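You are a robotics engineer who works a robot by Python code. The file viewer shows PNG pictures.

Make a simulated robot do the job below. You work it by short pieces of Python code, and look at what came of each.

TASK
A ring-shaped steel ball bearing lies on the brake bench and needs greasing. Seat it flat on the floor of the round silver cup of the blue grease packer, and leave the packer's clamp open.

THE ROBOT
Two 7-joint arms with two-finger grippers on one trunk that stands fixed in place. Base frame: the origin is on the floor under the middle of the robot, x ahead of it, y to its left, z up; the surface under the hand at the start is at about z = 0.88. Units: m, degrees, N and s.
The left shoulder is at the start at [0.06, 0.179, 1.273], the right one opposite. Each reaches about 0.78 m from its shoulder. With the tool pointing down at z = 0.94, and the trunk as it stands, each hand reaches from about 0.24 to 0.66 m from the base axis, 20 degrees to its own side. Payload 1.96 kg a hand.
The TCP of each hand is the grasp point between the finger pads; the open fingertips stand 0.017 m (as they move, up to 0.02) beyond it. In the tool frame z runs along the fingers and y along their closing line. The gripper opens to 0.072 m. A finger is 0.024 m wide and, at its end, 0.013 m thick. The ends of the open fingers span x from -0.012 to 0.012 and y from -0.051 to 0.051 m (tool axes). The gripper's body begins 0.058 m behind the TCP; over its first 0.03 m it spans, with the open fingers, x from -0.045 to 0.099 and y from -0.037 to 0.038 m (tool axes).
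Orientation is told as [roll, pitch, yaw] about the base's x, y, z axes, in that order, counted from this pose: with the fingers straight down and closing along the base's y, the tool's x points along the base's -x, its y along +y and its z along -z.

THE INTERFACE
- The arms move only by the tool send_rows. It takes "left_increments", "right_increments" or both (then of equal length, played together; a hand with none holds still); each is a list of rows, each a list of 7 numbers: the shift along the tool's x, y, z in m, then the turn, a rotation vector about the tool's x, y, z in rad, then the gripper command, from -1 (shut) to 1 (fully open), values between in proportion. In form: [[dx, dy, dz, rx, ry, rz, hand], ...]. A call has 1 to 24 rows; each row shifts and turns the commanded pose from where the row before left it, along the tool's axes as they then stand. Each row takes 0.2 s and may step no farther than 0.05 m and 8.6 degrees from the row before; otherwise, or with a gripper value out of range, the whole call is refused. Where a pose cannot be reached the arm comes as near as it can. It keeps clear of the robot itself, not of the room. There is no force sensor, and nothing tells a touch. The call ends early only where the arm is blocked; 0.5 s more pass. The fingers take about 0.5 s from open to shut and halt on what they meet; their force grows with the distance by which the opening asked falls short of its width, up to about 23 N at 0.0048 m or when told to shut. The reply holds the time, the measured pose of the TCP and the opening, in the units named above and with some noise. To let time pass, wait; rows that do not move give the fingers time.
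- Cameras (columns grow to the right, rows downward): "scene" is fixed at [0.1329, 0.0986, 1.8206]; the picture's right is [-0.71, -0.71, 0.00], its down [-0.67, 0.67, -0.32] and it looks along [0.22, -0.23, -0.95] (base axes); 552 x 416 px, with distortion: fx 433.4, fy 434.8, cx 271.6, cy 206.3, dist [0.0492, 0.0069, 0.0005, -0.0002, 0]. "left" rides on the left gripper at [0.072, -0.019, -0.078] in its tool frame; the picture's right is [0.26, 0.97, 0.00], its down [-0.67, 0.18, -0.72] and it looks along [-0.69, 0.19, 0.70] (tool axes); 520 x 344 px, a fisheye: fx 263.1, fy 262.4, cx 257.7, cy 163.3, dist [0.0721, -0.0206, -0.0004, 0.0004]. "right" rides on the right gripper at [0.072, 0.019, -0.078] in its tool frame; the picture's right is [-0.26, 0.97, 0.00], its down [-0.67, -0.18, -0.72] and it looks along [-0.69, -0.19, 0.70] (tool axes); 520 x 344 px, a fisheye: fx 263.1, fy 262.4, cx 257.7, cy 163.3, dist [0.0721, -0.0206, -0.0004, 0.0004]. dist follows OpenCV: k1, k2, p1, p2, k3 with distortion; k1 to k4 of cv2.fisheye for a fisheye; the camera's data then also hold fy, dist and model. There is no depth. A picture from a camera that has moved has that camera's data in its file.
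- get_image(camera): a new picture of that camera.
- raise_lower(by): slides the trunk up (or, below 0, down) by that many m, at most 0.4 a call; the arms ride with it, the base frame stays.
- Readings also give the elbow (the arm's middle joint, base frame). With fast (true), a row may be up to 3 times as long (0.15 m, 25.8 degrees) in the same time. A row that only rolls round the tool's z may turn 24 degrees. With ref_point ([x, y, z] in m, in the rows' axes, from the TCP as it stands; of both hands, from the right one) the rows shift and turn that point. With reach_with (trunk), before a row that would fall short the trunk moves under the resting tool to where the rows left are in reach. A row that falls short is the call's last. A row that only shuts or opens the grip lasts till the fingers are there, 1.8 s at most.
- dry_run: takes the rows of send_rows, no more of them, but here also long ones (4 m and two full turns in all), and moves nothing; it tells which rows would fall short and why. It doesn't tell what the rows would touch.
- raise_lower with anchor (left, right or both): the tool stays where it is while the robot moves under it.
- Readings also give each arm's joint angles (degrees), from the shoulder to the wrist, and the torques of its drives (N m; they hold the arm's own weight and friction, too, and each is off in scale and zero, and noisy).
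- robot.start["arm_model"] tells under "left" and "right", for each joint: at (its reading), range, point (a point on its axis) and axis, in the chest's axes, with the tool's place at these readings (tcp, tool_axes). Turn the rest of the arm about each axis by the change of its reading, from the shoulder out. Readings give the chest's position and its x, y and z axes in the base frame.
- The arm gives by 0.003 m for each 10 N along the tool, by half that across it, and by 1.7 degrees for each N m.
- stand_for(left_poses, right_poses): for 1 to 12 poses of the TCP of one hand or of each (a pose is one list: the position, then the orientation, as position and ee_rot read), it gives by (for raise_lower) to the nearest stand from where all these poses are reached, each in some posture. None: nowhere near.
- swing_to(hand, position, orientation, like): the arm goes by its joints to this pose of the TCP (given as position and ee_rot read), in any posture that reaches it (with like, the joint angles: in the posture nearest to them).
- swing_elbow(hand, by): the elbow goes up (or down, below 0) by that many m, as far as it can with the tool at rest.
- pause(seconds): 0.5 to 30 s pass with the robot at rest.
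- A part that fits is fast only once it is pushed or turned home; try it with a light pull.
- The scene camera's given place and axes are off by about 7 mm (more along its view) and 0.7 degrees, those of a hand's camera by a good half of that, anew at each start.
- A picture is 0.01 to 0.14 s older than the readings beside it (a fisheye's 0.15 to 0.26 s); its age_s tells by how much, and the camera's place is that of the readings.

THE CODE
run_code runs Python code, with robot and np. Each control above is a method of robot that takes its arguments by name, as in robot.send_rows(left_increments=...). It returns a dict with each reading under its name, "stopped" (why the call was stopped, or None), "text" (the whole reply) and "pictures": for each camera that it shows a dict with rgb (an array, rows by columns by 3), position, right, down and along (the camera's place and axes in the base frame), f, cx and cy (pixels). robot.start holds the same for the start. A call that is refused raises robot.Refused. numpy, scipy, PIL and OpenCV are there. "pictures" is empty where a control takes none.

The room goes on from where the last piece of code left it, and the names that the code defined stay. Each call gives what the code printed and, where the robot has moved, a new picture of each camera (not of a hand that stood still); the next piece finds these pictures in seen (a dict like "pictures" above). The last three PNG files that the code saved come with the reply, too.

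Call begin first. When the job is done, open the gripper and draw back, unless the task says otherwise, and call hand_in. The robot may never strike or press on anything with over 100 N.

Request:
begin()

```text
The code runs in /workdir/runs/start0.
clock: 0.0
left_position: [0.3861, 0.1124, 1.1604]
left_ee_rot: [0.0, 0.1, 0.1]
left_grip_width: 0.072
left_joint angles: [-8.2, 8.9, 3.5, 123.1, -0.7, 48.1, 12.1]
left_joint torques: [-0.02, -6.4, 0.23, -7.29, -0.07, -0.04, -0.04]
left_elbow: [0.1354, 0.1641, 1.5341]
right_position: [0.3795, -0.2425, 1.2019]
right_ee_rot: [-0.1, -0.1, -0.1]
right_grip_width: 0.072
right_joint angles: [9.2, 2.5, -2.1, 122.3, 0.0, 55.0, -11.3]
right_joint torques: [0.08, -7.04, 0.13, -5.58, 0.04, -0.01, -0.04]
right_elbow: [0.1041, -0.1865, 1.5412]
trunk travel left (down, up): [-0.818, 0.172]
chest position: [0.0017, 0.0001, 1.2723]
chest axes: [[1.0, 0.0, -0.0013], [0.0, 1.0, 0.0003], [0.0013, -0.0003, 1.0]]
at 0 s; pictures: scene, right, left
```

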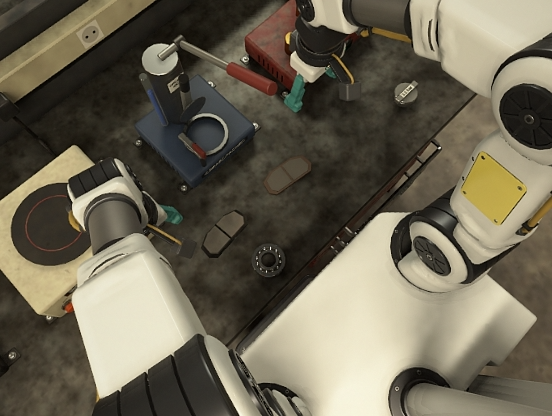

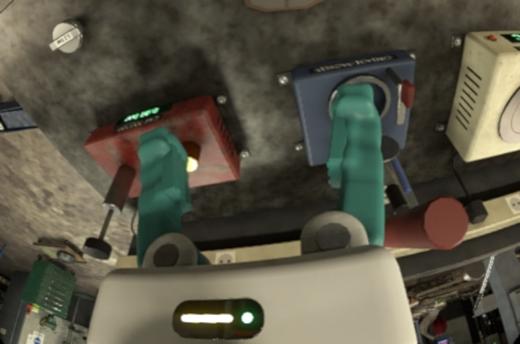

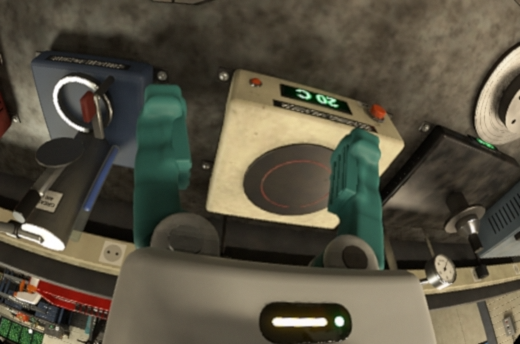

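```python
from PIL import Image
import cv2
S=robot.start
print(S.keys())
P=S['pictures']
for k,v in P.items():
    print(k,{a:(b if a!='rgb' else b.shape) for a,b in v.items()})
def save(name,rgb,box=None,s=3):
    im=Image.fromarray(np.asarray(rgb).astype(np.uint8))
    if box: im=im.crop(box)
    im=im.resize((int(im.width*s),int(im.height*s)),Image.LANCZOS); im.save(name)
save('a.png',P['scene']['rgb'],(110,20,330,300),4)
save('b.png',P['right']['rgb'],(260,20,480,260),4)
save('c.png',P['left']['rgb'],(0,30,200,270),4)
print(S['arm_model'])
```

```text
dict_keys(['stopped', 'text', 'clock', 'left_position', 'left_ee_rot', 'left_grip_width', 'left_joint angles', 'left_joint torques', 'left_elbow', 'right_position', 'right_ee_rot', 'right_grip_width', 'right_joint angles', 'right_joint torques', 'right_elbow', 'trunk travel left (down, up)', 'chest position', 'chest axes', 'pictures', 'arm_model'])
scene {'position': array([0.1329, 0.0986, 1.8206]), 'right': array([-0.7089, -0.7053,  0.    ]), 'down': array([-0.6686,  0.6721, -0.3183]), 'along': array([ 0.2245, -0.2257, -0.948 ]), 'f': 433.4, 'cx': 271.6, 'cy': 206.3, 'fy': 434.8, 'dist': array([ 0.0492,  0.0069,  0.0005, -0.0002,  0.    ]), 'model': 'radial', 'age_s': 0.064, 'rgb': (416, 552, 3)}
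right {'position': array([ 0.3066, -0.2248,  1.28  ]), 'right': array([ 2.614e-01,  9.652e-01, -8.000e-04]), 'down': array([ 0.673 , -0.1817,  0.717 ]), 'along': array([ 0.6919, -0.188 , -0.6971]), 'f': 263.1, 'cx': 257.7, 'cy': 163.3, 'fy': 262.4, 'dist': array([ 0.0721, -0.0206, -0.0004,  0.0004]), 'model': 'fisheye', 'age_s': 0.175, 'rgb': (344, 520, 3)}
left {'position': array([0.3159, 0.0914, 1.2403]), 'right': array([-2.628e-01,  9.649e-01, -3.000e-04]), 'down': array([0.6752, 0.1841, 0.7143]), 'along': array([ 0.6892,  0.1875, -0.6999]), 'f': 263.1, 'cx': 257.7, 'cy': 163.3, 'fy': 262.4, 'dist': array([ 0.0721, -0.0206, -0.0004,  0.0004]), 'model': 'fisheye', 'age_s': 0.179, 'rgb': (344, 520, 3)}
{'left': {'at': [-8.2, 8.86, 3.48, 123.05, -0.72, 48.09, 12.12], 'range': [[-129.0, 129.0], [-18.0, 155.0], [-147.0, 147.0], [2.0, 147.0], [-164.0, 164.0], [-115.0, 55.0], [-172.0, 172.0]], 'point': [[0.0585, 0.1789, -0.0996], [0.0584, 0.179, 0.0004], [0.0706, 0.1772, 0.0804], [0.1326, 0.1662, 0.2619], [0.2283, 0.1461, 0.2209], [0.3834, 0.1127, 0.0789], [0.3835, 0.1127, 0.0089]], 'axis': [[-0.0013, 0.0003, 1.0], [0.1427, 0.9898, -0.0001], [-0.1512, 0.0217, -0.9883], [0.2018, 0.9794, -0.0094], [-0.7286, 0.1566, 0.6668], [0.21, 0.9777, -0.0001], [-0.0015, 0.0004, 1.0]], 'slides': [False, False, False, False, False, False, False], 'tcp': [0.3837, 0.1127, -0.1091], 'tool_axes': [[-1.0, 0.0001, -0.0015], [0.0001, 1.0, -0.0004], [0.0015, -0.0004, -1.0]]}, 'right': {'at': [9.21, 2.49, -2.13, 122.31, 0.01, 55.0, -11.28], 'range': [[-129.0, 129.0], [-18.0, 155.0], [-147.0, 147.0], [2.0, 147.0], [-164.0, 164.0], [-115.0, 55.0], [-172.0, 172.0]], 'point': [[0.0585, -0.1782, -0.0995], [0.0584, -0.1781, 0.0005], [0.0618, -0.1787, 0.0814], [0.1035, -0.1867, 0.2688], [0.2035, -0.2068, 0.2401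], [0.375, -0.2414, 0.1188], [0.3753, -0.2416, 0.0488]], 'axis': [[0.0013, -0.0003, -1.0], [0.1601, 0.9871, -0.0001], [0.0416, -0.0066, 0.9991], [0.1966, 0.9805, -0.0017], [0.8057, -0.1625, -0.5697], [0.1966, 0.9805, -0.0016], [0.0044, -0.0025, -1.0]], 'slides': [False, False, False, False, False, False, False], 'tcp': [0.3758, -0.2419, -0.0692], 'tool_axes': [[-1.0, 0.001, -0.0044], [0.001, 1.0, -0.0025], [0.0044, -0.0025, -1.0]]}}
at 0 s; pictures: a.png, b.png, c.png
```

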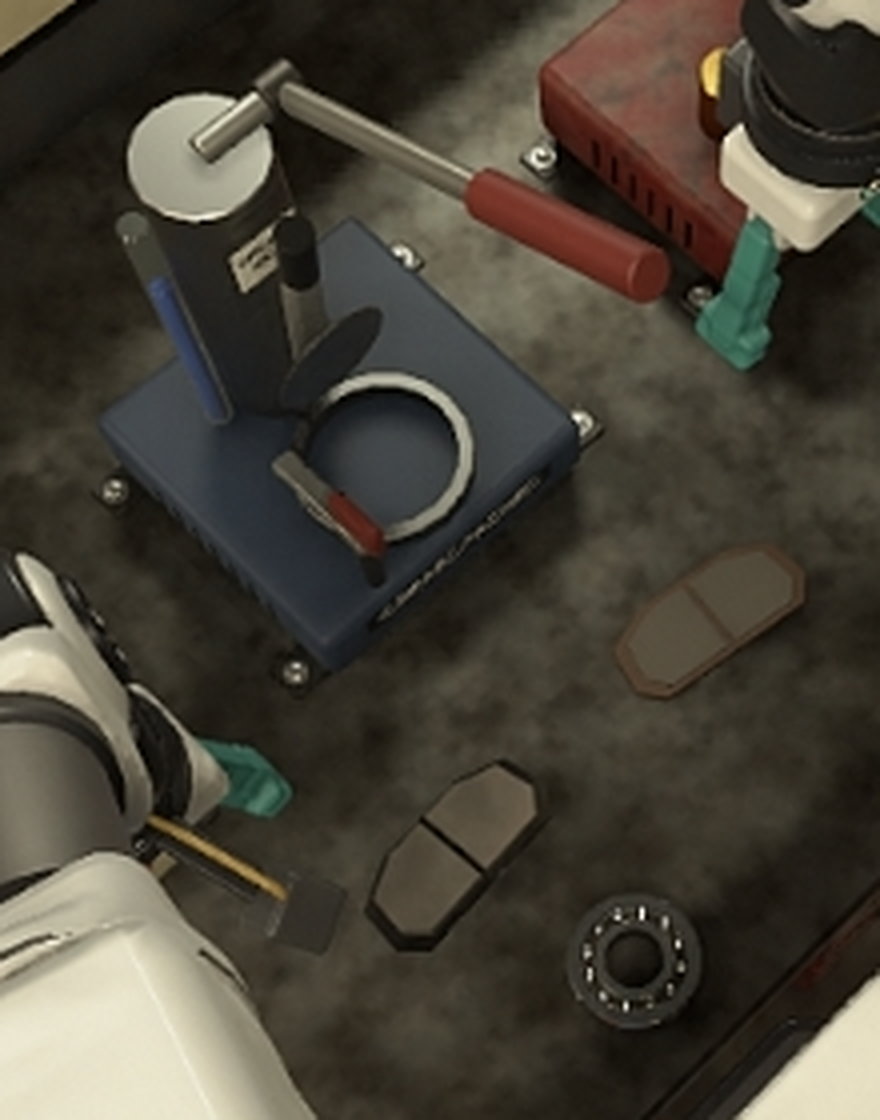

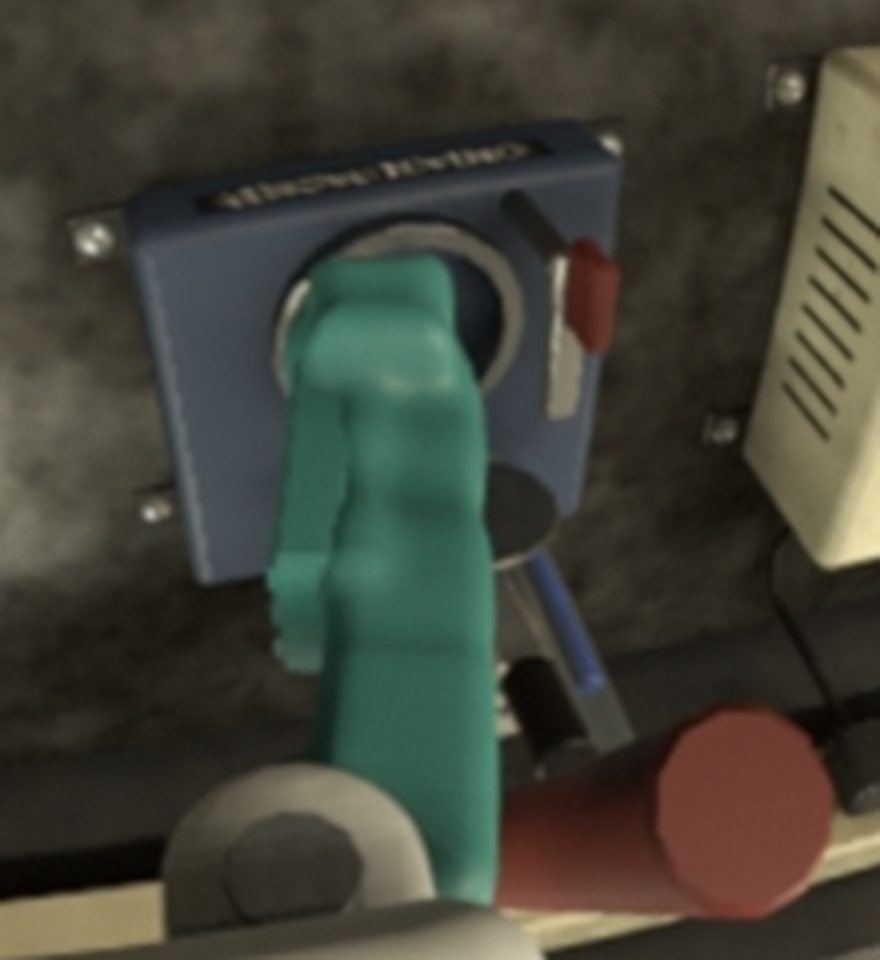

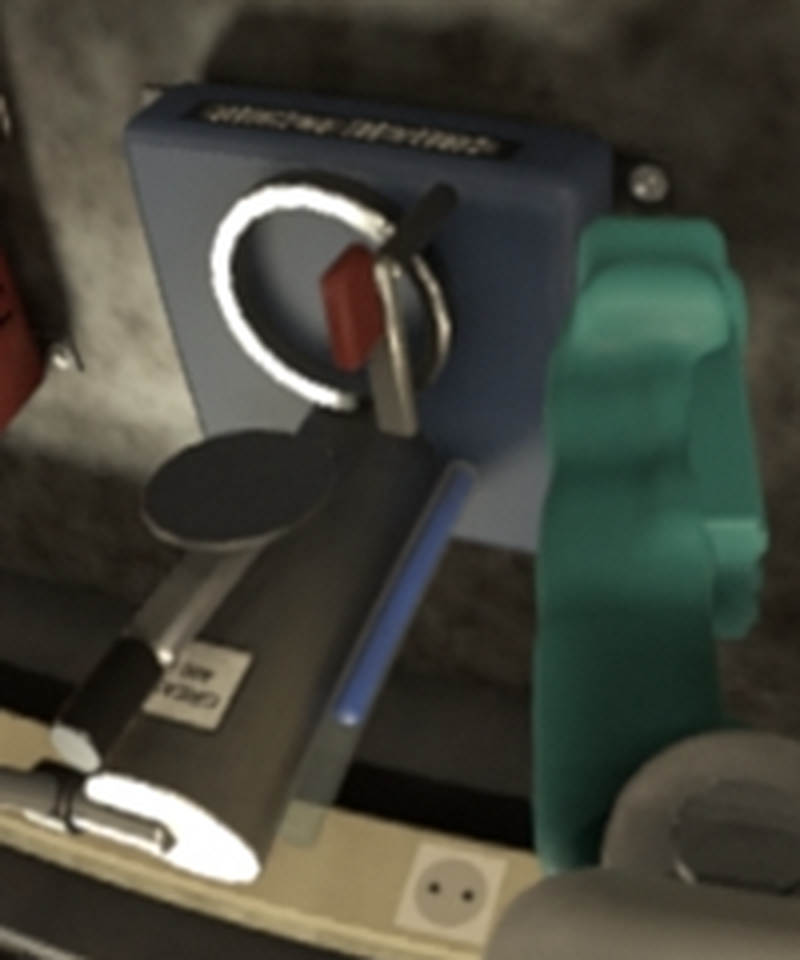

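```python
from scipy.spatial.transform import Rotation as Rot
def K(c): return np.array([[c['f'],0,c['cx']],[0,c['fy'],c['cy']],[0,0,1.]])
def Rc(c): return np.array([c['right'],c['down'],c['along']]).T
def ray(c,uv):
    p=np.array(uv,float).reshape(-1,1,2)
    if c['model']=='fisheye': n=cv2.fisheye.undistortPoints(p,K(c),np.array(c['dist'],float))
    else: n=cv2.undistortPoints(p,K(c),np.array(c['dist'],float))
    n=n.reshape(-1,2); d=np.c_[n,np.ones(len(n))]@Rc(c).T
    d/=np.linalg.norm(d,axis=1)[:,None]
    return d[0] if np.ndim(uv)==1 else d
def proj(c,X):
    X=np.array(X,float); one=X.ndim==1
    q=(X.reshape(-1,3)-c['position'])@Rc(c)
    if c['model']=='fisheye': u,_=cv2.fisheye.projectPoints(q.reshape(-1,1,3),np.zeros(3),np.zeros(3),K(c),np.array(c['dist'],float))
    else: u,_=cv2.projectPoints(q,np.zeros(3),np.zeros(3),K(c),np.array(c['dist'],float))
    u=u.reshape(-1,2); return u[0] if one else u
def atz(c,uv,z):
    d=ray(c,uv); p=np.array(c['position'])
    return p+d*((z-p[2])/d[...,2])[...,None] if d.ndim>1 else p+d*(z-p[2])/d[2]
def tri(obs):
    A=np.zeros((3,3));b=np.zeros(3)
    for c,uv in obs:
        d=ray(c,uv);M=np.eye(3)-np.outer(d,d);A+=M;b+=M@c['position']
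    X=np.linalg.solve(A,b)
    return X.round(4),[np.round(proj(c,X)-uv,1) for c,uv in obs]
sc,r,l=P['scene'],P['right'],P['left']
a=lambda x,y:(110+x/4-.5,20+y/4-.5)
b=lambda x,y:(260+x/4-.5,20+y/4-.5)
c=lambda x,y:(x/4-.5,30+y/4-.5)
print('cup',tri([(sc,a(385,455)),(r,b(400,325)),(l,c(330,295))]))
print('screw FL',tri([(sc,a(295,672)),(r,b(610,145)),(l,c(648,183))]))
print('screw FR',tri([(sc,a(582,424)),(r,b(93,238))]))
print('screw BR',tri([(sc,a(403,257)),(r,b(155,508)),(l,c(62,355))]))
print('latch end',tri([(sc,a(283,460)),(r,b(562,415)),(l,c(398,432))]))
print('latch red',tri([(sc,a(357,520)),(r,b(597,298)),(l,c(340,310))]))
print('post base',tri([(sc,a(376,580)),(r,b(515,203)),(l,c(443,195))]))
print('disc',tri([(sc,a(333,358)),(l,c(238,488))]))
print('clamp handle top',tri([(sc,a(296,232)),(l,c(75,748))]))
print('pump end',tri([(sc,a(651,273)),(r,b(745,812))]))
for z in (.88,.895): print('bearing',atz(sc,a(634,960),z),atz(sc,a(567,960),z),atz(sc,a(701,960),z))
print('cup rim',atz(sc,a(385,370),.93),atz(sc,a(385,543),.93))
```

```text
cup (array([ 0.5683, -0.1258,  0.9266]), [array([0.2, 4.2]), array([-1.6,  4.6]), array([-1.4,  0.1])])
screw FL (array([ 0.5264, -0.009 ,  0.8768]), [array([0.8, 3.7]), array([-0.5,  3.6]), array([-1.9,  0.6])])
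screw FR (array([ 0.5238, -0.2406,  0.8814]), [array([1. , 2.2]), array([-0.2,  3.4])])
screw BR (array([ 0.6115, -0.2311,  0.9649]), [array([14.6,  4.2]), array([4.1, 5. ]), array([ 8.4, 11.1])])
latch end (array([ 0.5837, -0.0735,  0.9774]), [array([-0.4,  2.8]), array([-1.3,  2.8]), array([-1.5, -0.2])])
latch red (array([ 0.5179, -0.0744,  0.9968]), [array([0.6, 3.2]), array([-1.3,  3.7]), array([-1.2,  0.7])])
post base (array([ 0.5196, -0.0737,  0.9211]), [array([0.4, 2.6]), array([-0.8,  2.4]), array([-1.3,  0.8])])
disc (array([ 0.6027, -0.1321,  1.0015]), [array([-0.5, -0.1]), array([-0.5, -0.6])])
clamp handle top (array([ 0.5973, -0.131 ,  1.1198]), [array([-0.8, -0.1]), array([-0.9, -0.9])])
pump end (array([ 0.4045, -0.1758,  1.2374]), [array([-0. ,  2.2]), array([-3.9,  7.2])])
bearing [ 0.27457511 -0.03262903  0.88      ] [ 0.30067123 -0.00668694  0.88      ] [ 0.24848869 -0.05858797  0.88      ]
bearing [ 0.27231578 -0.03053629  0.895     ] [ 0.29799574 -0.0050079   0.895     ] [ 0.24664537 -0.05608125  0.895     ]
cup rim [ 0.61548293 -0.16904087  0.93      ] [ 0.53423686 -0.09455976  0.93      ]
at 0 s; pictures: none, as the robot has not moved
```

```python
R0=np.diag([-1.,1,-1])
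def RM(e): return Rot.from_euler('xyz',e,degrees=True).as_matrix()@R0
def EU(R): return Rot.from_matrix(R@R0.T).as_euler('xyz',degrees=True)
state=dict(S); grip={'left':1.,'right':1.}
views=[]
def rec(res):
    global state
    state=dict(state); state.update({k:v for k,v in res.items() if k!='pictures'})
    return res
def pose(h): return np.array(state[h+'_position'],float),RM(state[h+'_ee_rot'])
def mkrows(p0,Ra,p1,Rb,g,step=.03,ang=6.):
    rv=Rot.from_matrix(Ra.T@Rb).as_rotvec()
    n=int(max(1,np.ceil(np.linalg.norm(p1-p0)/step),np.ceil(np.degrees(np.linalg.norm(rv))/ang)))
    rows=[];R=Ra
    for i in range(n):
        rows.append([*(R.T@(p1-p0)/n),*(rv/n),g]); R=R@Rot.from_rotvec(rv/n).as_matrix()
    return [[float(x) for x in r] for r in rows]
def show(h):
    print(h,state[h+'_position'],state[h+'_ee_rot'],'w',state[h+'_grip_width'],'q',state[h+'_joint angles'],'elb',state[h+'_elbow'],'tq',state[h+'_joint torques'],'stop',state.get('stopped'))
def go(h,p=None,e=None,g=None,step=.03,ang=6.,dry=False,**kw):
    p0,Ra=pose(h)
    p1=p0 if p is None else np.array(p,float)
    Rb=Ra if e is None else (RM(e) if np.ndim(e)==1 else np.array(e))
    gg=grip[h] if g is None else g
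    rows=mkrows(p0,Ra,p1,Rb,gg,step,ang)
    if dry:
        res=robot.dry_run(**{h+'_increments':rows[:24]}); print(res['text']); return res
    grip[h]=gg
    for i in range(0,len(rows),24):
        res=rec(robot.send_rows(**{h+'_increments':rows[i:i+24]},**kw))
        if res['stopped']: print('STOPPED',res['text']); break
    show(h); return res
def snap(cam):
    res=robot.get_image(camera=cam); rec(res)
    c=dict(res['pictures'][cam]); c['cam']=cam
    if cam!='scene': c['tcp']=pose(cam)
    views.append(c); print('view',len(views)-1,cam); return c
for k in ('scene','right','left'):
    c=dict(P[k]); c['cam']=k
    if k!='scene': c['tcp']=pose(k)
    views.append(c)
go('right',[0.33,-0.30,1.19],[0,0,0])
go('right',[0.36,-0.33,1.12],[0,0,45])
go('left',[0.38,0.03,1.10],[0,0,-50])
v=snap('right');save('a.png',v['rgb'],None,2.5)
v=snap('left');save('b.png',v['rgb'],None,2.5)
v=snap('scene');save('c.png',v['rgb'],None,2)
```

```text
right [0.3301, -0.2999, 1.19] [-0.1, -0.1, -0.1] w 0.072 q [15.6, -2.1, -8.5, 129.9, -0.5, 52.0, -23.7] elb [0.0792, -0.1896, 1.5436] tq [0.03, -6.28, 0.22, -5.34, 0.02, 0.06, -0.02] stop None
right [0.3585, -0.331, 1.1202] [0.2, 0.1, 45.2] w 0.072 q [20.9, 15.2, -6.6, 124.4, 2.7, 40.6, -74.5] elb [0.1562, -0.2181, 1.5243] tq [0.37, -9.07, 0.11, -4.44, -0.06, -0.07, -0.06] stop None
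left [0.3802, 0.0307, 1.0991] [0.0, 0.1, -50.3] w 0.072 q [-12.3, 21.6, 13.6, 120.7, -8.0, 38.5, -19.1] elb [0.1873, 0.1435, 1.5145] tq [0.39, -7.57, 0.78, -5.93, 0.04, -0.1, -0.06] stop None
view 3 right
view 4 left
view 5 scene
at 6 s; pictures: scene, right, left, a.png, b.png, c.png
```

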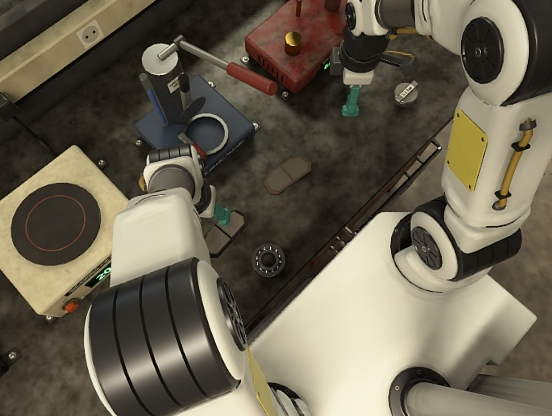

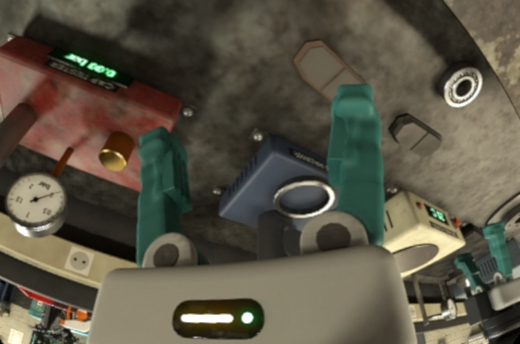

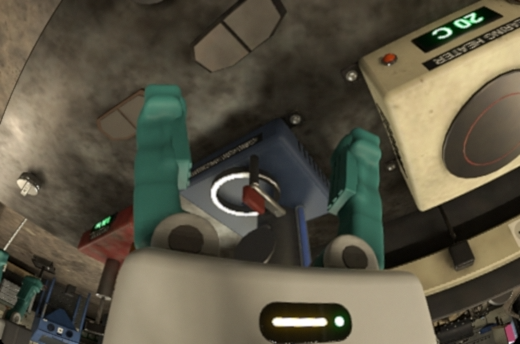

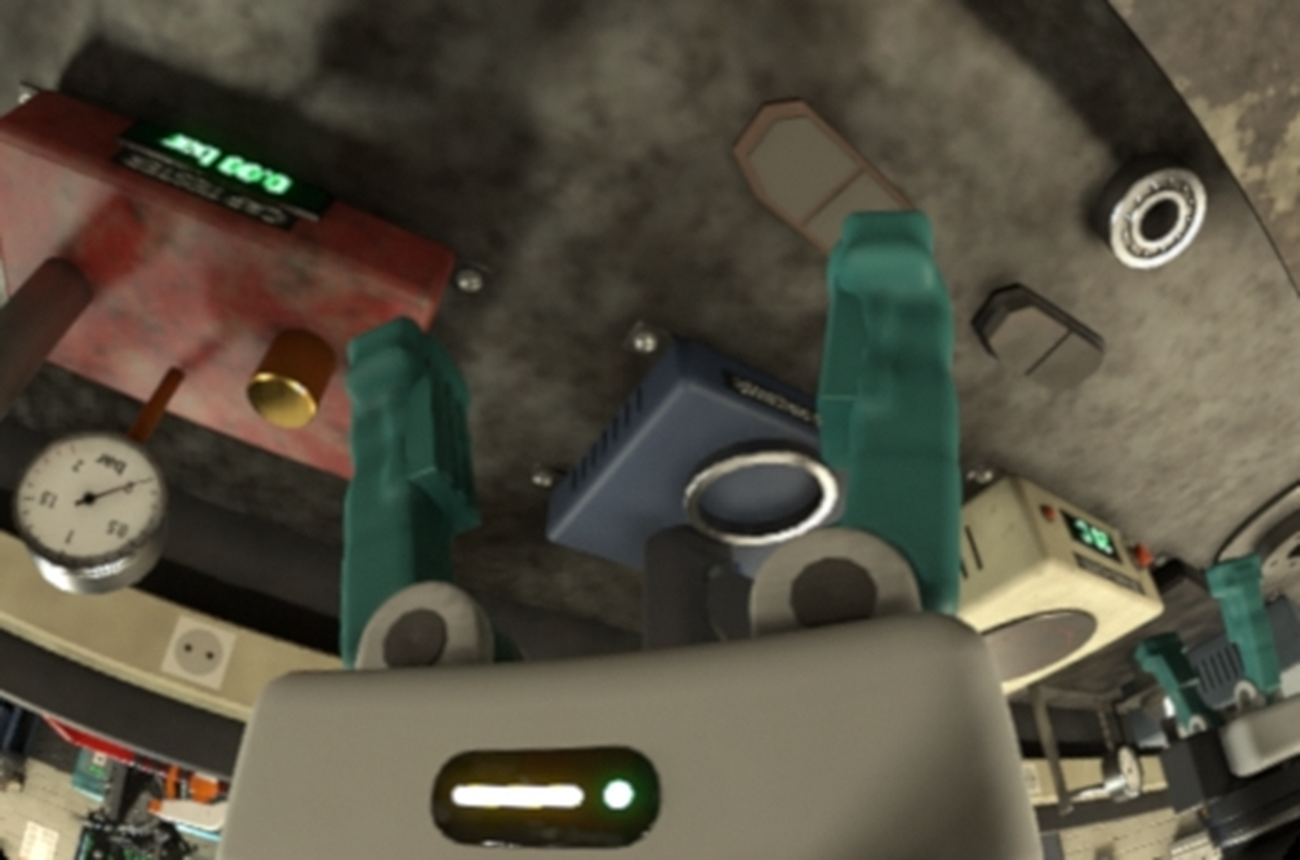

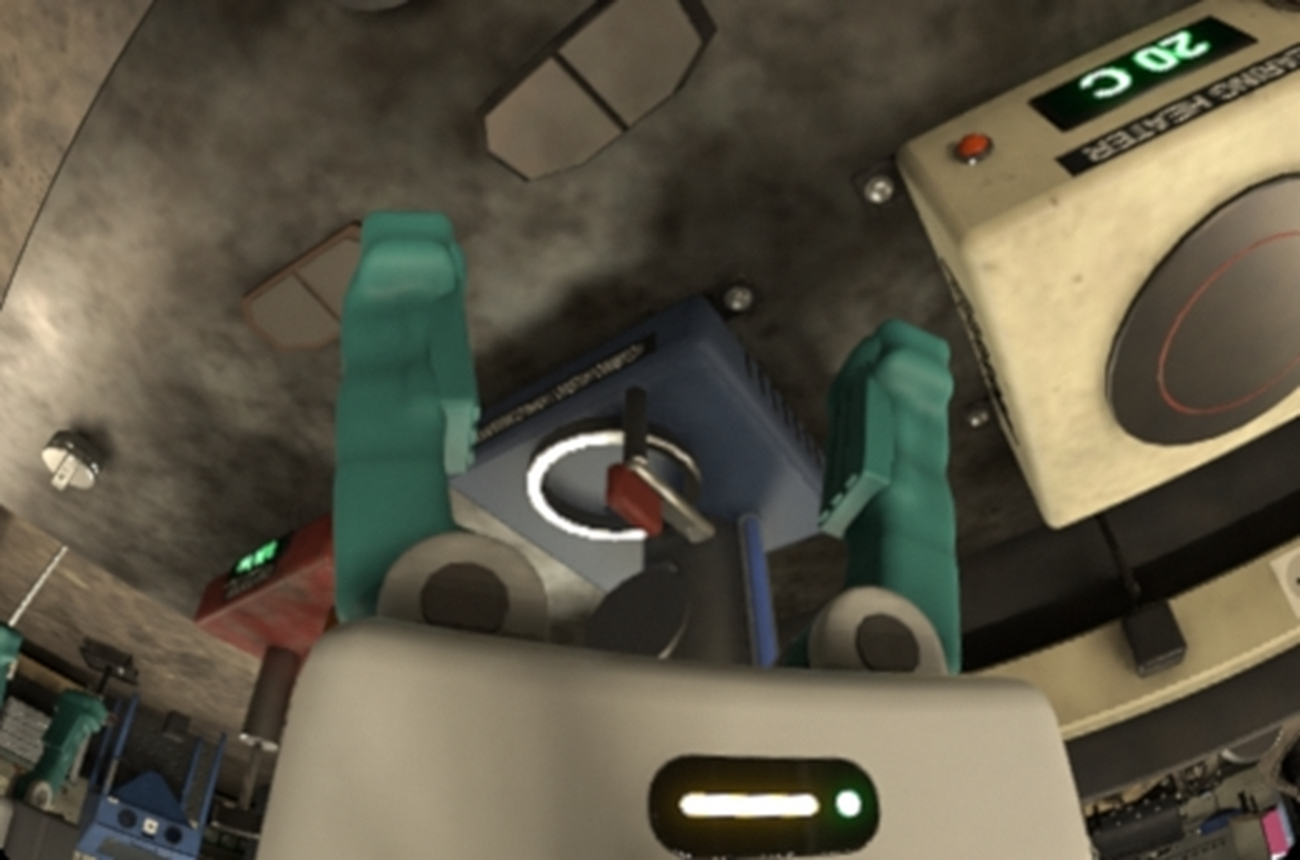

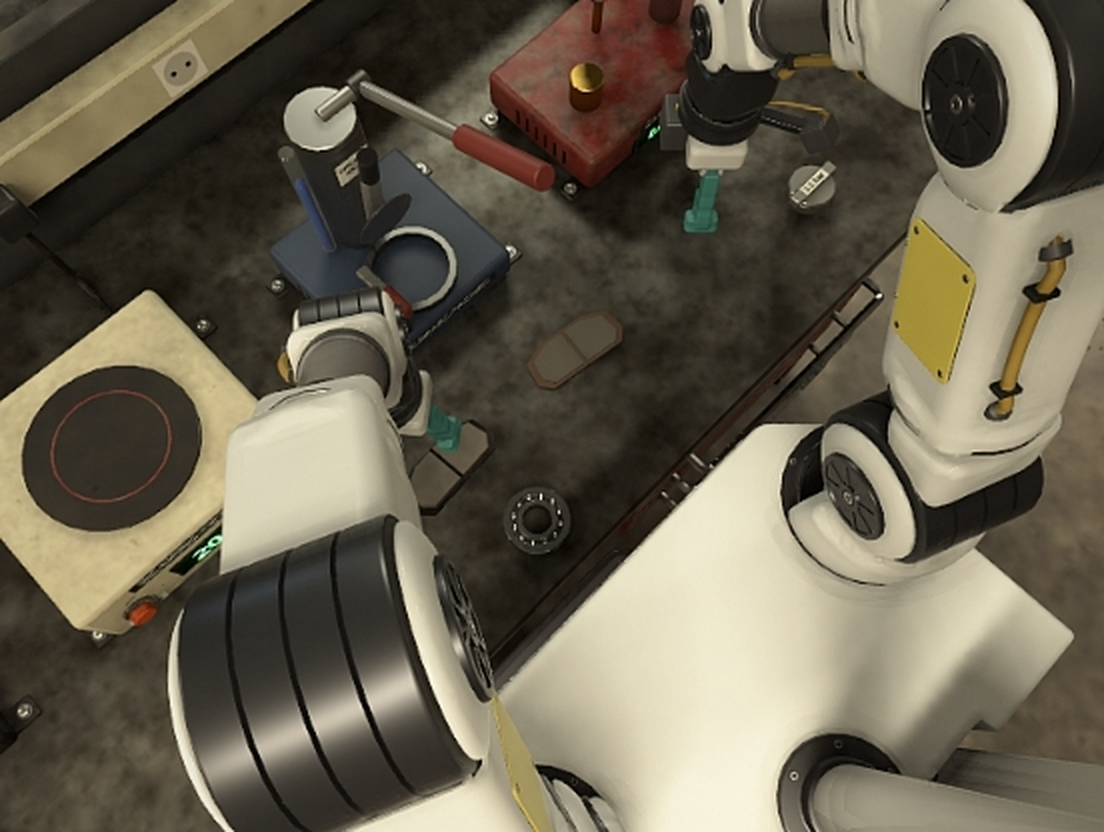

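```python
go('left',[0.30,0.03,1.02],[0,0,-90])
v=snap('left');save('a.png',v['rgb'],None,2.5)
go('left',[0.275,0.0,0.96],[0,0,-90])
v=snap('left');save('b.png',v['rgb'],None,2.5)
```

```text
left [0.2987, 0.0275, 1.0204] [0.0, -0.1, -89.7] w 0.072 q [-16.7, 28.1, 15.7, 135.6, -23.7, 18.5, -36.4] elb [0.2086, 0.1264, 1.4925] tq [0.35, -7.04, 0.95, -3.01, -0.04, -0.11, -0.06] stop None
view 6 left
left [0.2747, 0.0024, 0.9607] [-0.1, 0.1, -89.9] w 0.072 q [-33.5, 40.7, 5.6, 132.2, -27.4, 8.1, -25.1] elb [0.2298, 0.0643, 1.4562] tq [-0.17, -7.75, 0.31, -1.56, -0.1, -0.09, -0.01] stop None
view 7 left
at 10 s; pictures: scene, left, a.png, b.png
```

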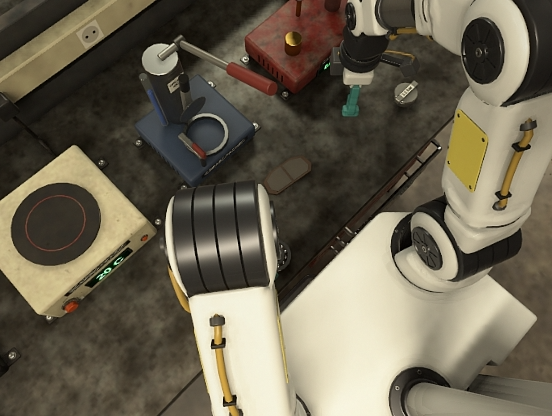

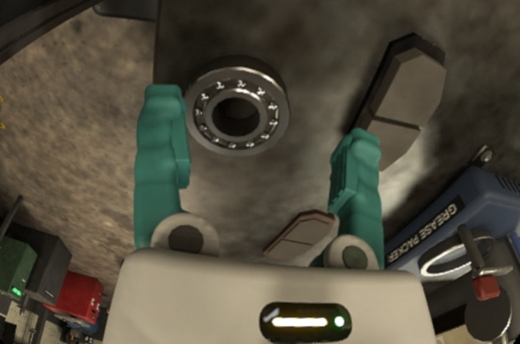

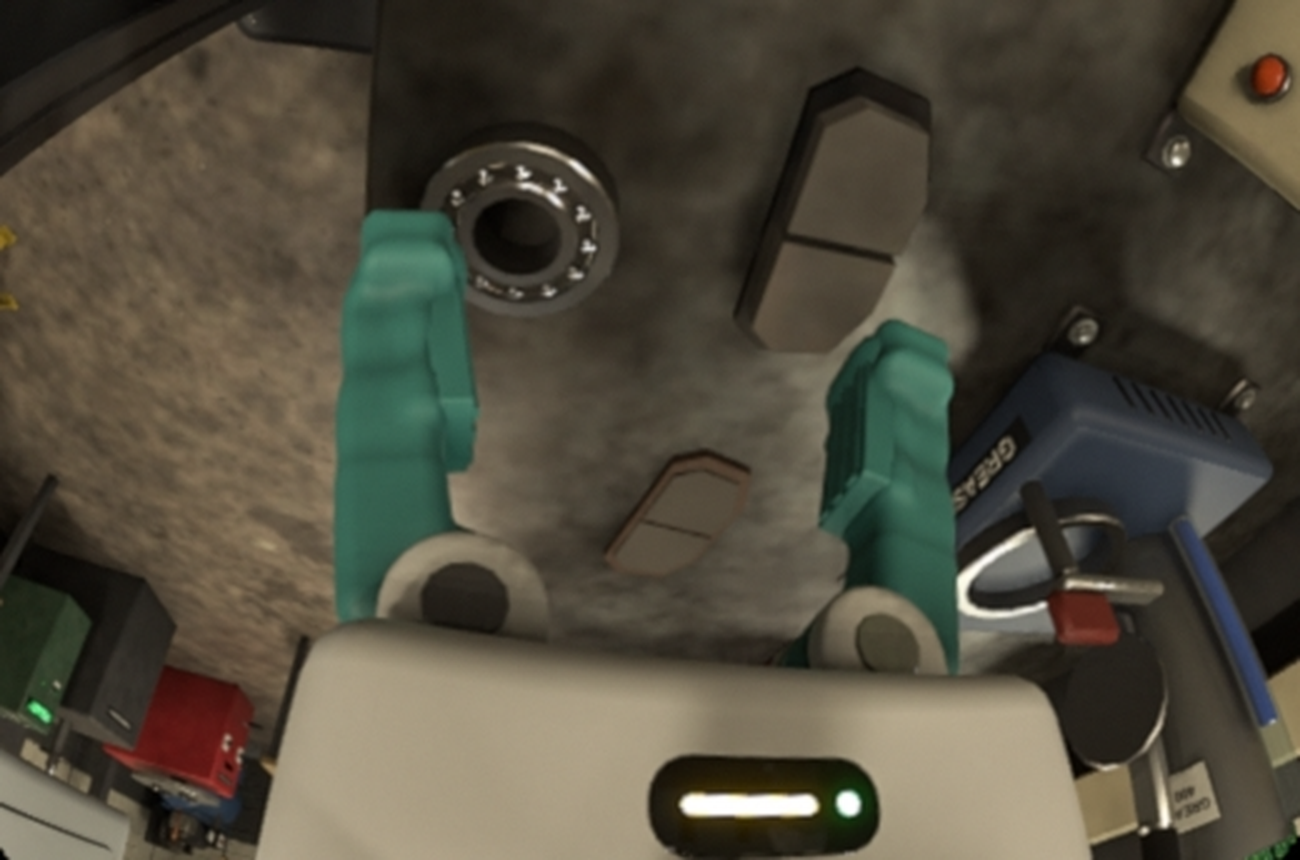

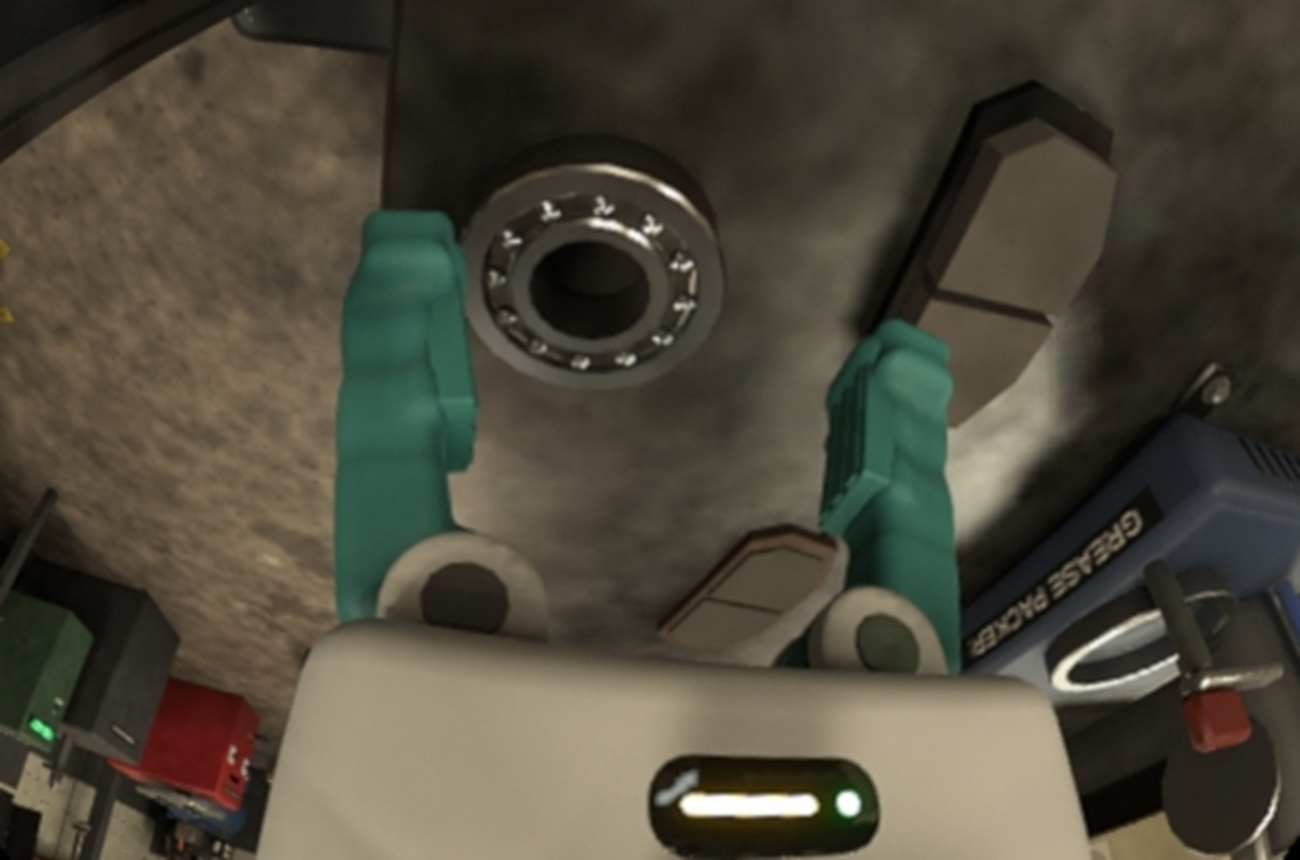

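```python
h=lambda x,y:(x/2.5-.5,y/2.5-.5)
V=views
print(tri([(V[6],h(517,234)),(V[7],h(590,289))]))
print(tri([(V[6],h(517,234)),(V[7],h(590,289)),(V[3],h(1158,217)),(V[0],a(634,958))]))
print(tri([(V[7],h(590,289)),(V[3],h(1158,217))]))
for z in (.89,.9):
  for nm,pts in (('bore',[(530,290),(651,289),(590,241),(590,338)]),('out',[(464,280),(723,285),(595,163),(598,390)])):
    X=atz(V[7],[h(*p) for p in pts],z);print(z,nm,X.mean(0).round(4),np.linalg.norm(X[0]-X[1]),np.linalg.norm(X[2]-X[3]))
def enh(rgb,gam=.6): return (255*(np.asarray(rgb)/255.)**gam).astype(np.uint8)
save('a.png',enh(V[7]['rgb']),(170,40,310,170),8)
save('b.png',enh(V[6]['rgb']),(150,30,270,140),8)
save('c.png',enh(V[7]['rgb']),(370,160,520,344),6)
```

```text
(array([ 0.2665, -0.0301,  0.892 ]), [array([ 0., -0.]), array([-0.,  0.])])
(array([ 0.2682, -0.0302,  0.8934]), [array([1.7, 1.2]), array([2.3, 1.8]), array([-0.7,  0.7]), array([1.3, 2.1])])
(array([ 0.2665, -0.0296,  0.8927]), [array([0.1, 0. ]), array([ 0. , -0.1])])
0.89 bore [ 0.2668 -0.032   0.89  ] 0.03351139566871072 0.033002868203389324
0.89 out [ 0.2676 -0.0302  0.89  ] 0.0714996000470476 0.0764164063077857
0.9 bore [ 0.2659 -0.0249  0.9   ] 0.03126079824300821 0.030786423058769503
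0.9 out [ 0.2667 -0.0232  0.9   ] 0.06669774645087244 0.07128434409772623
at 10 s; pictures: a.png, b.png, c.png
```

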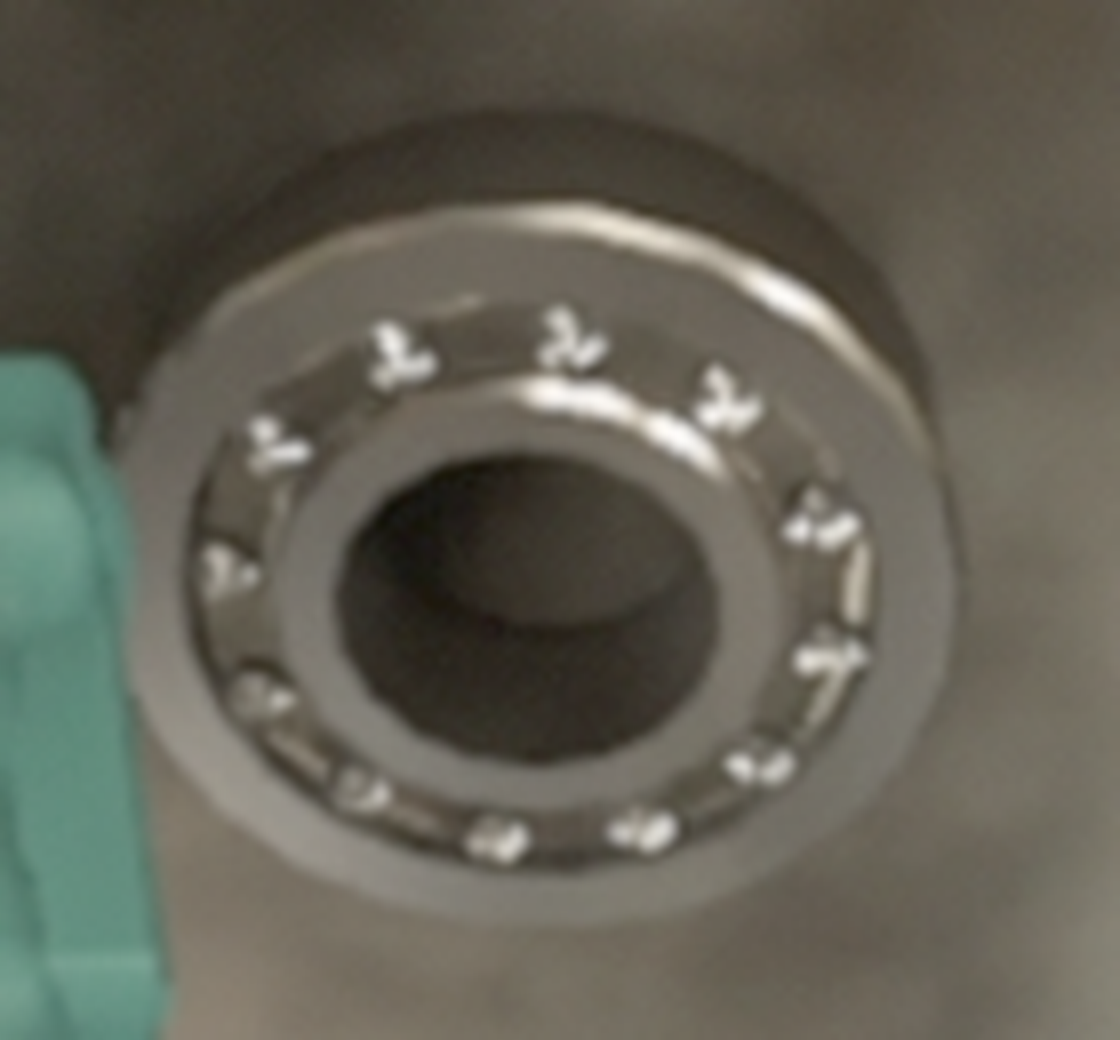

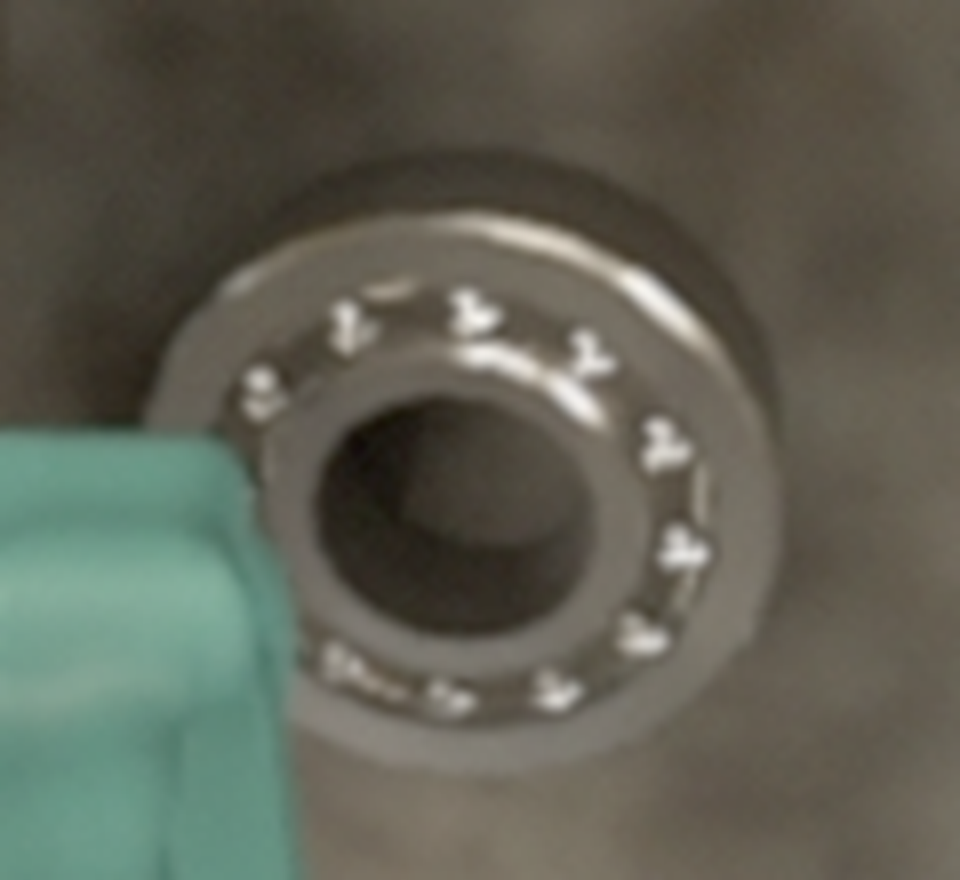

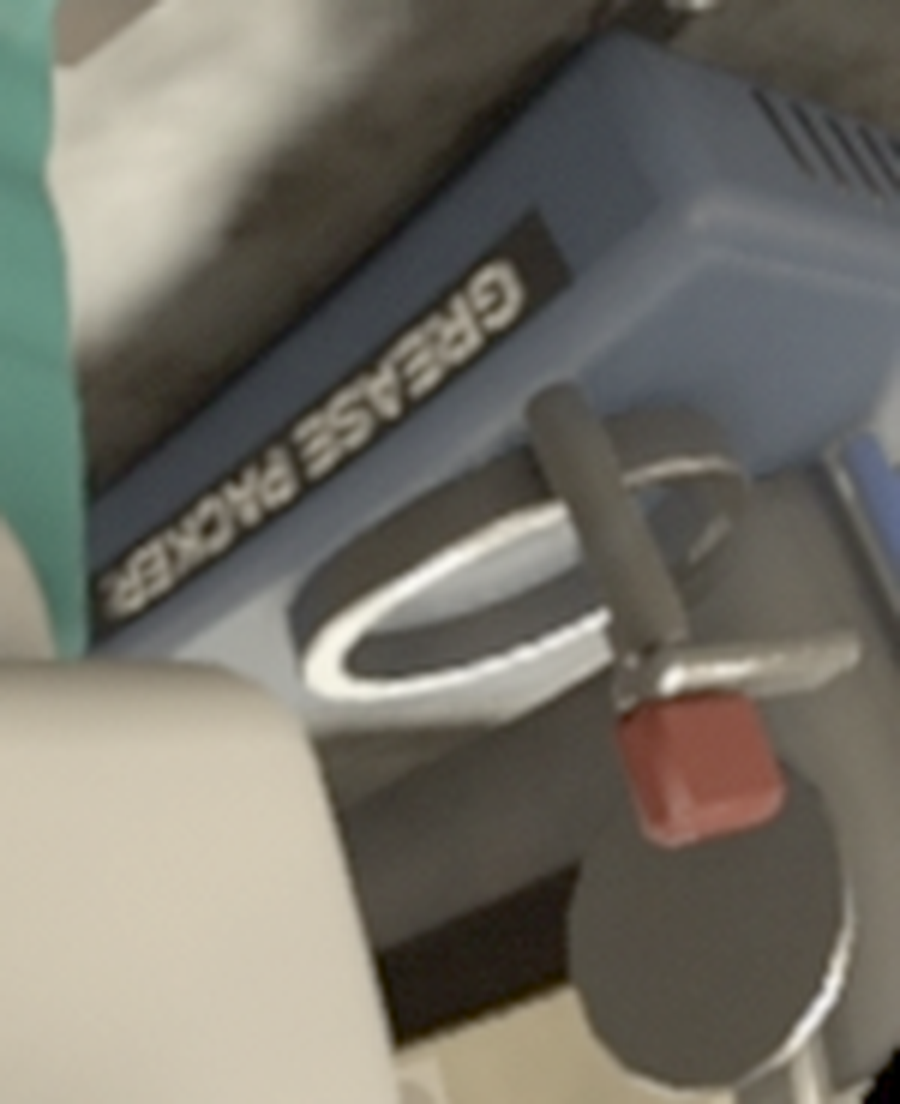

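```python
go('left',[0.30,0.02,1.05],[0,0,-80])
def RT(yaw,tilt):  # yaw, then lean fingers toward camera's view direction
    return Rot.from_euler('z',yaw,degrees=True).as_matrix()@RM([0,-tilt,0])
go('left',[0.42,0.03,1.12],RT(-60,50))
v=snap('left');save('a.png',enh(v['rgb'],.8),None,2.5)
go('left',[0.46,-0.05,1.06],RT(-45,0))
v=snap('left');save('b.png',enh(v['rgb'],.8),None,2.5)
```

```text
left [0.2992, 0.0187, 1.05] [0.2, 0.0, -80.3] w 0.072 q [-16.2, 22.2, 18.1, 135.5, -17.2, 23.9, -31.6] elb [0.185, 0.1314, 1.5105] tq [0.45, -6.18, 0.78, -4.58, -0.03, 0.01, -0.05] stop None
left [0.4201, 0.0306, 1.1187] [-0.1, -50.1, -59.9] w 0.072 q [61.1, 51.0, 69.2, 135.2, 4.0, 0.3, -75.4] elb [0.194, 0.3523, 1.4333] tq [-0.15, -5.41, 4.73, -2.52, 0.05, -0.27, -0.01] stop None
view 8 left
left [0.4614, -0.0501, 1.0605] [0.1, -0.1, -45.2] w 0.072 q [-28.8, 43.6, 1.0, 90.9, -1.0, 45.5, -14.9] elb [0.2474, 0.075, 1.4442] tq [0.26, -10.23, 0.31, -7.23, -0.03, -0.03, -0.06] stop None
view 9 left
at 17 s; pictures: scene, left, a.png, b.png
```

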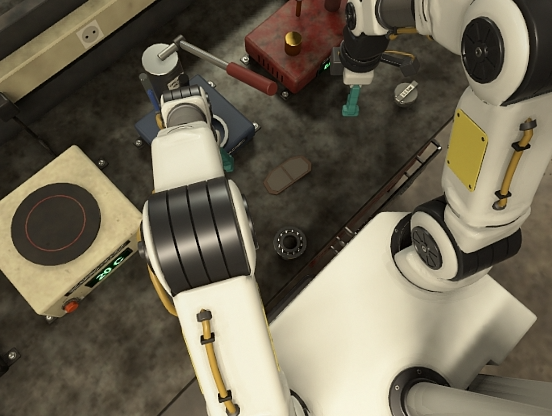

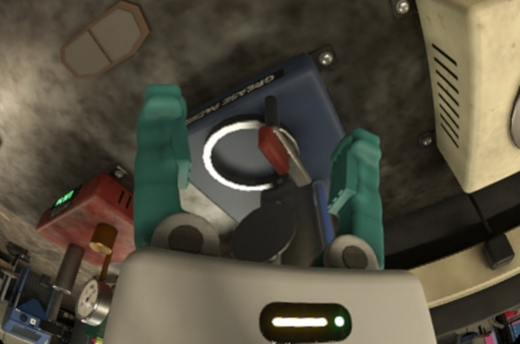

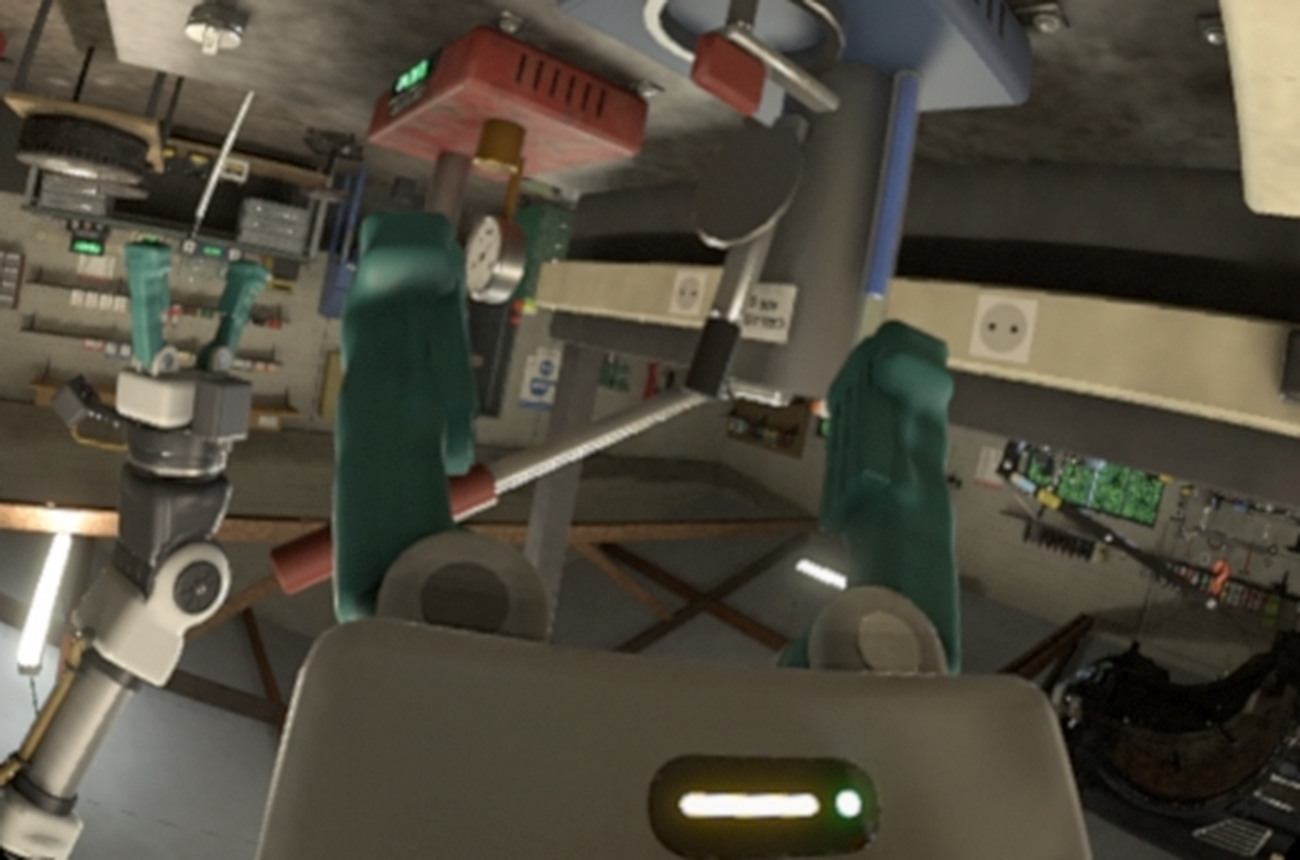

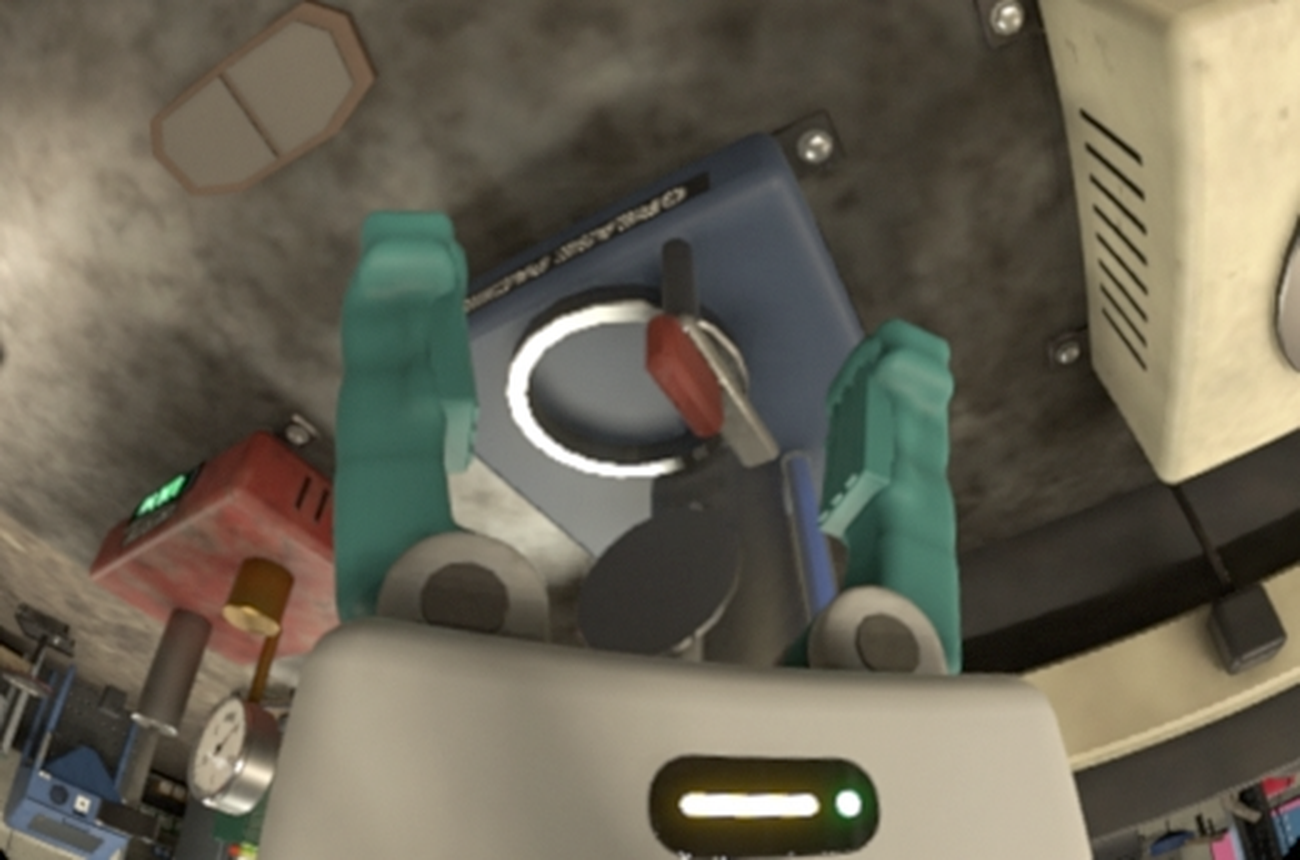

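```python
v=snap('scene')
im=np.hstack([enh(V[5]['rgb'],.7)[130:320,180:380],enh(v['rgb'],.7)[130:320,180:380]])
save('a.png',im,None,3.5)
print(atz(V[0],a(634,958),.893),atz(v,(289.5,242),.893))
print(state['text'])
```

```text
view 10 scene
[ 0.27338992 -0.03158794  0.893     ] [ 0.26656359 -0.09152727  0.893     ]
taken
at 17 s; pictures: a.png
```

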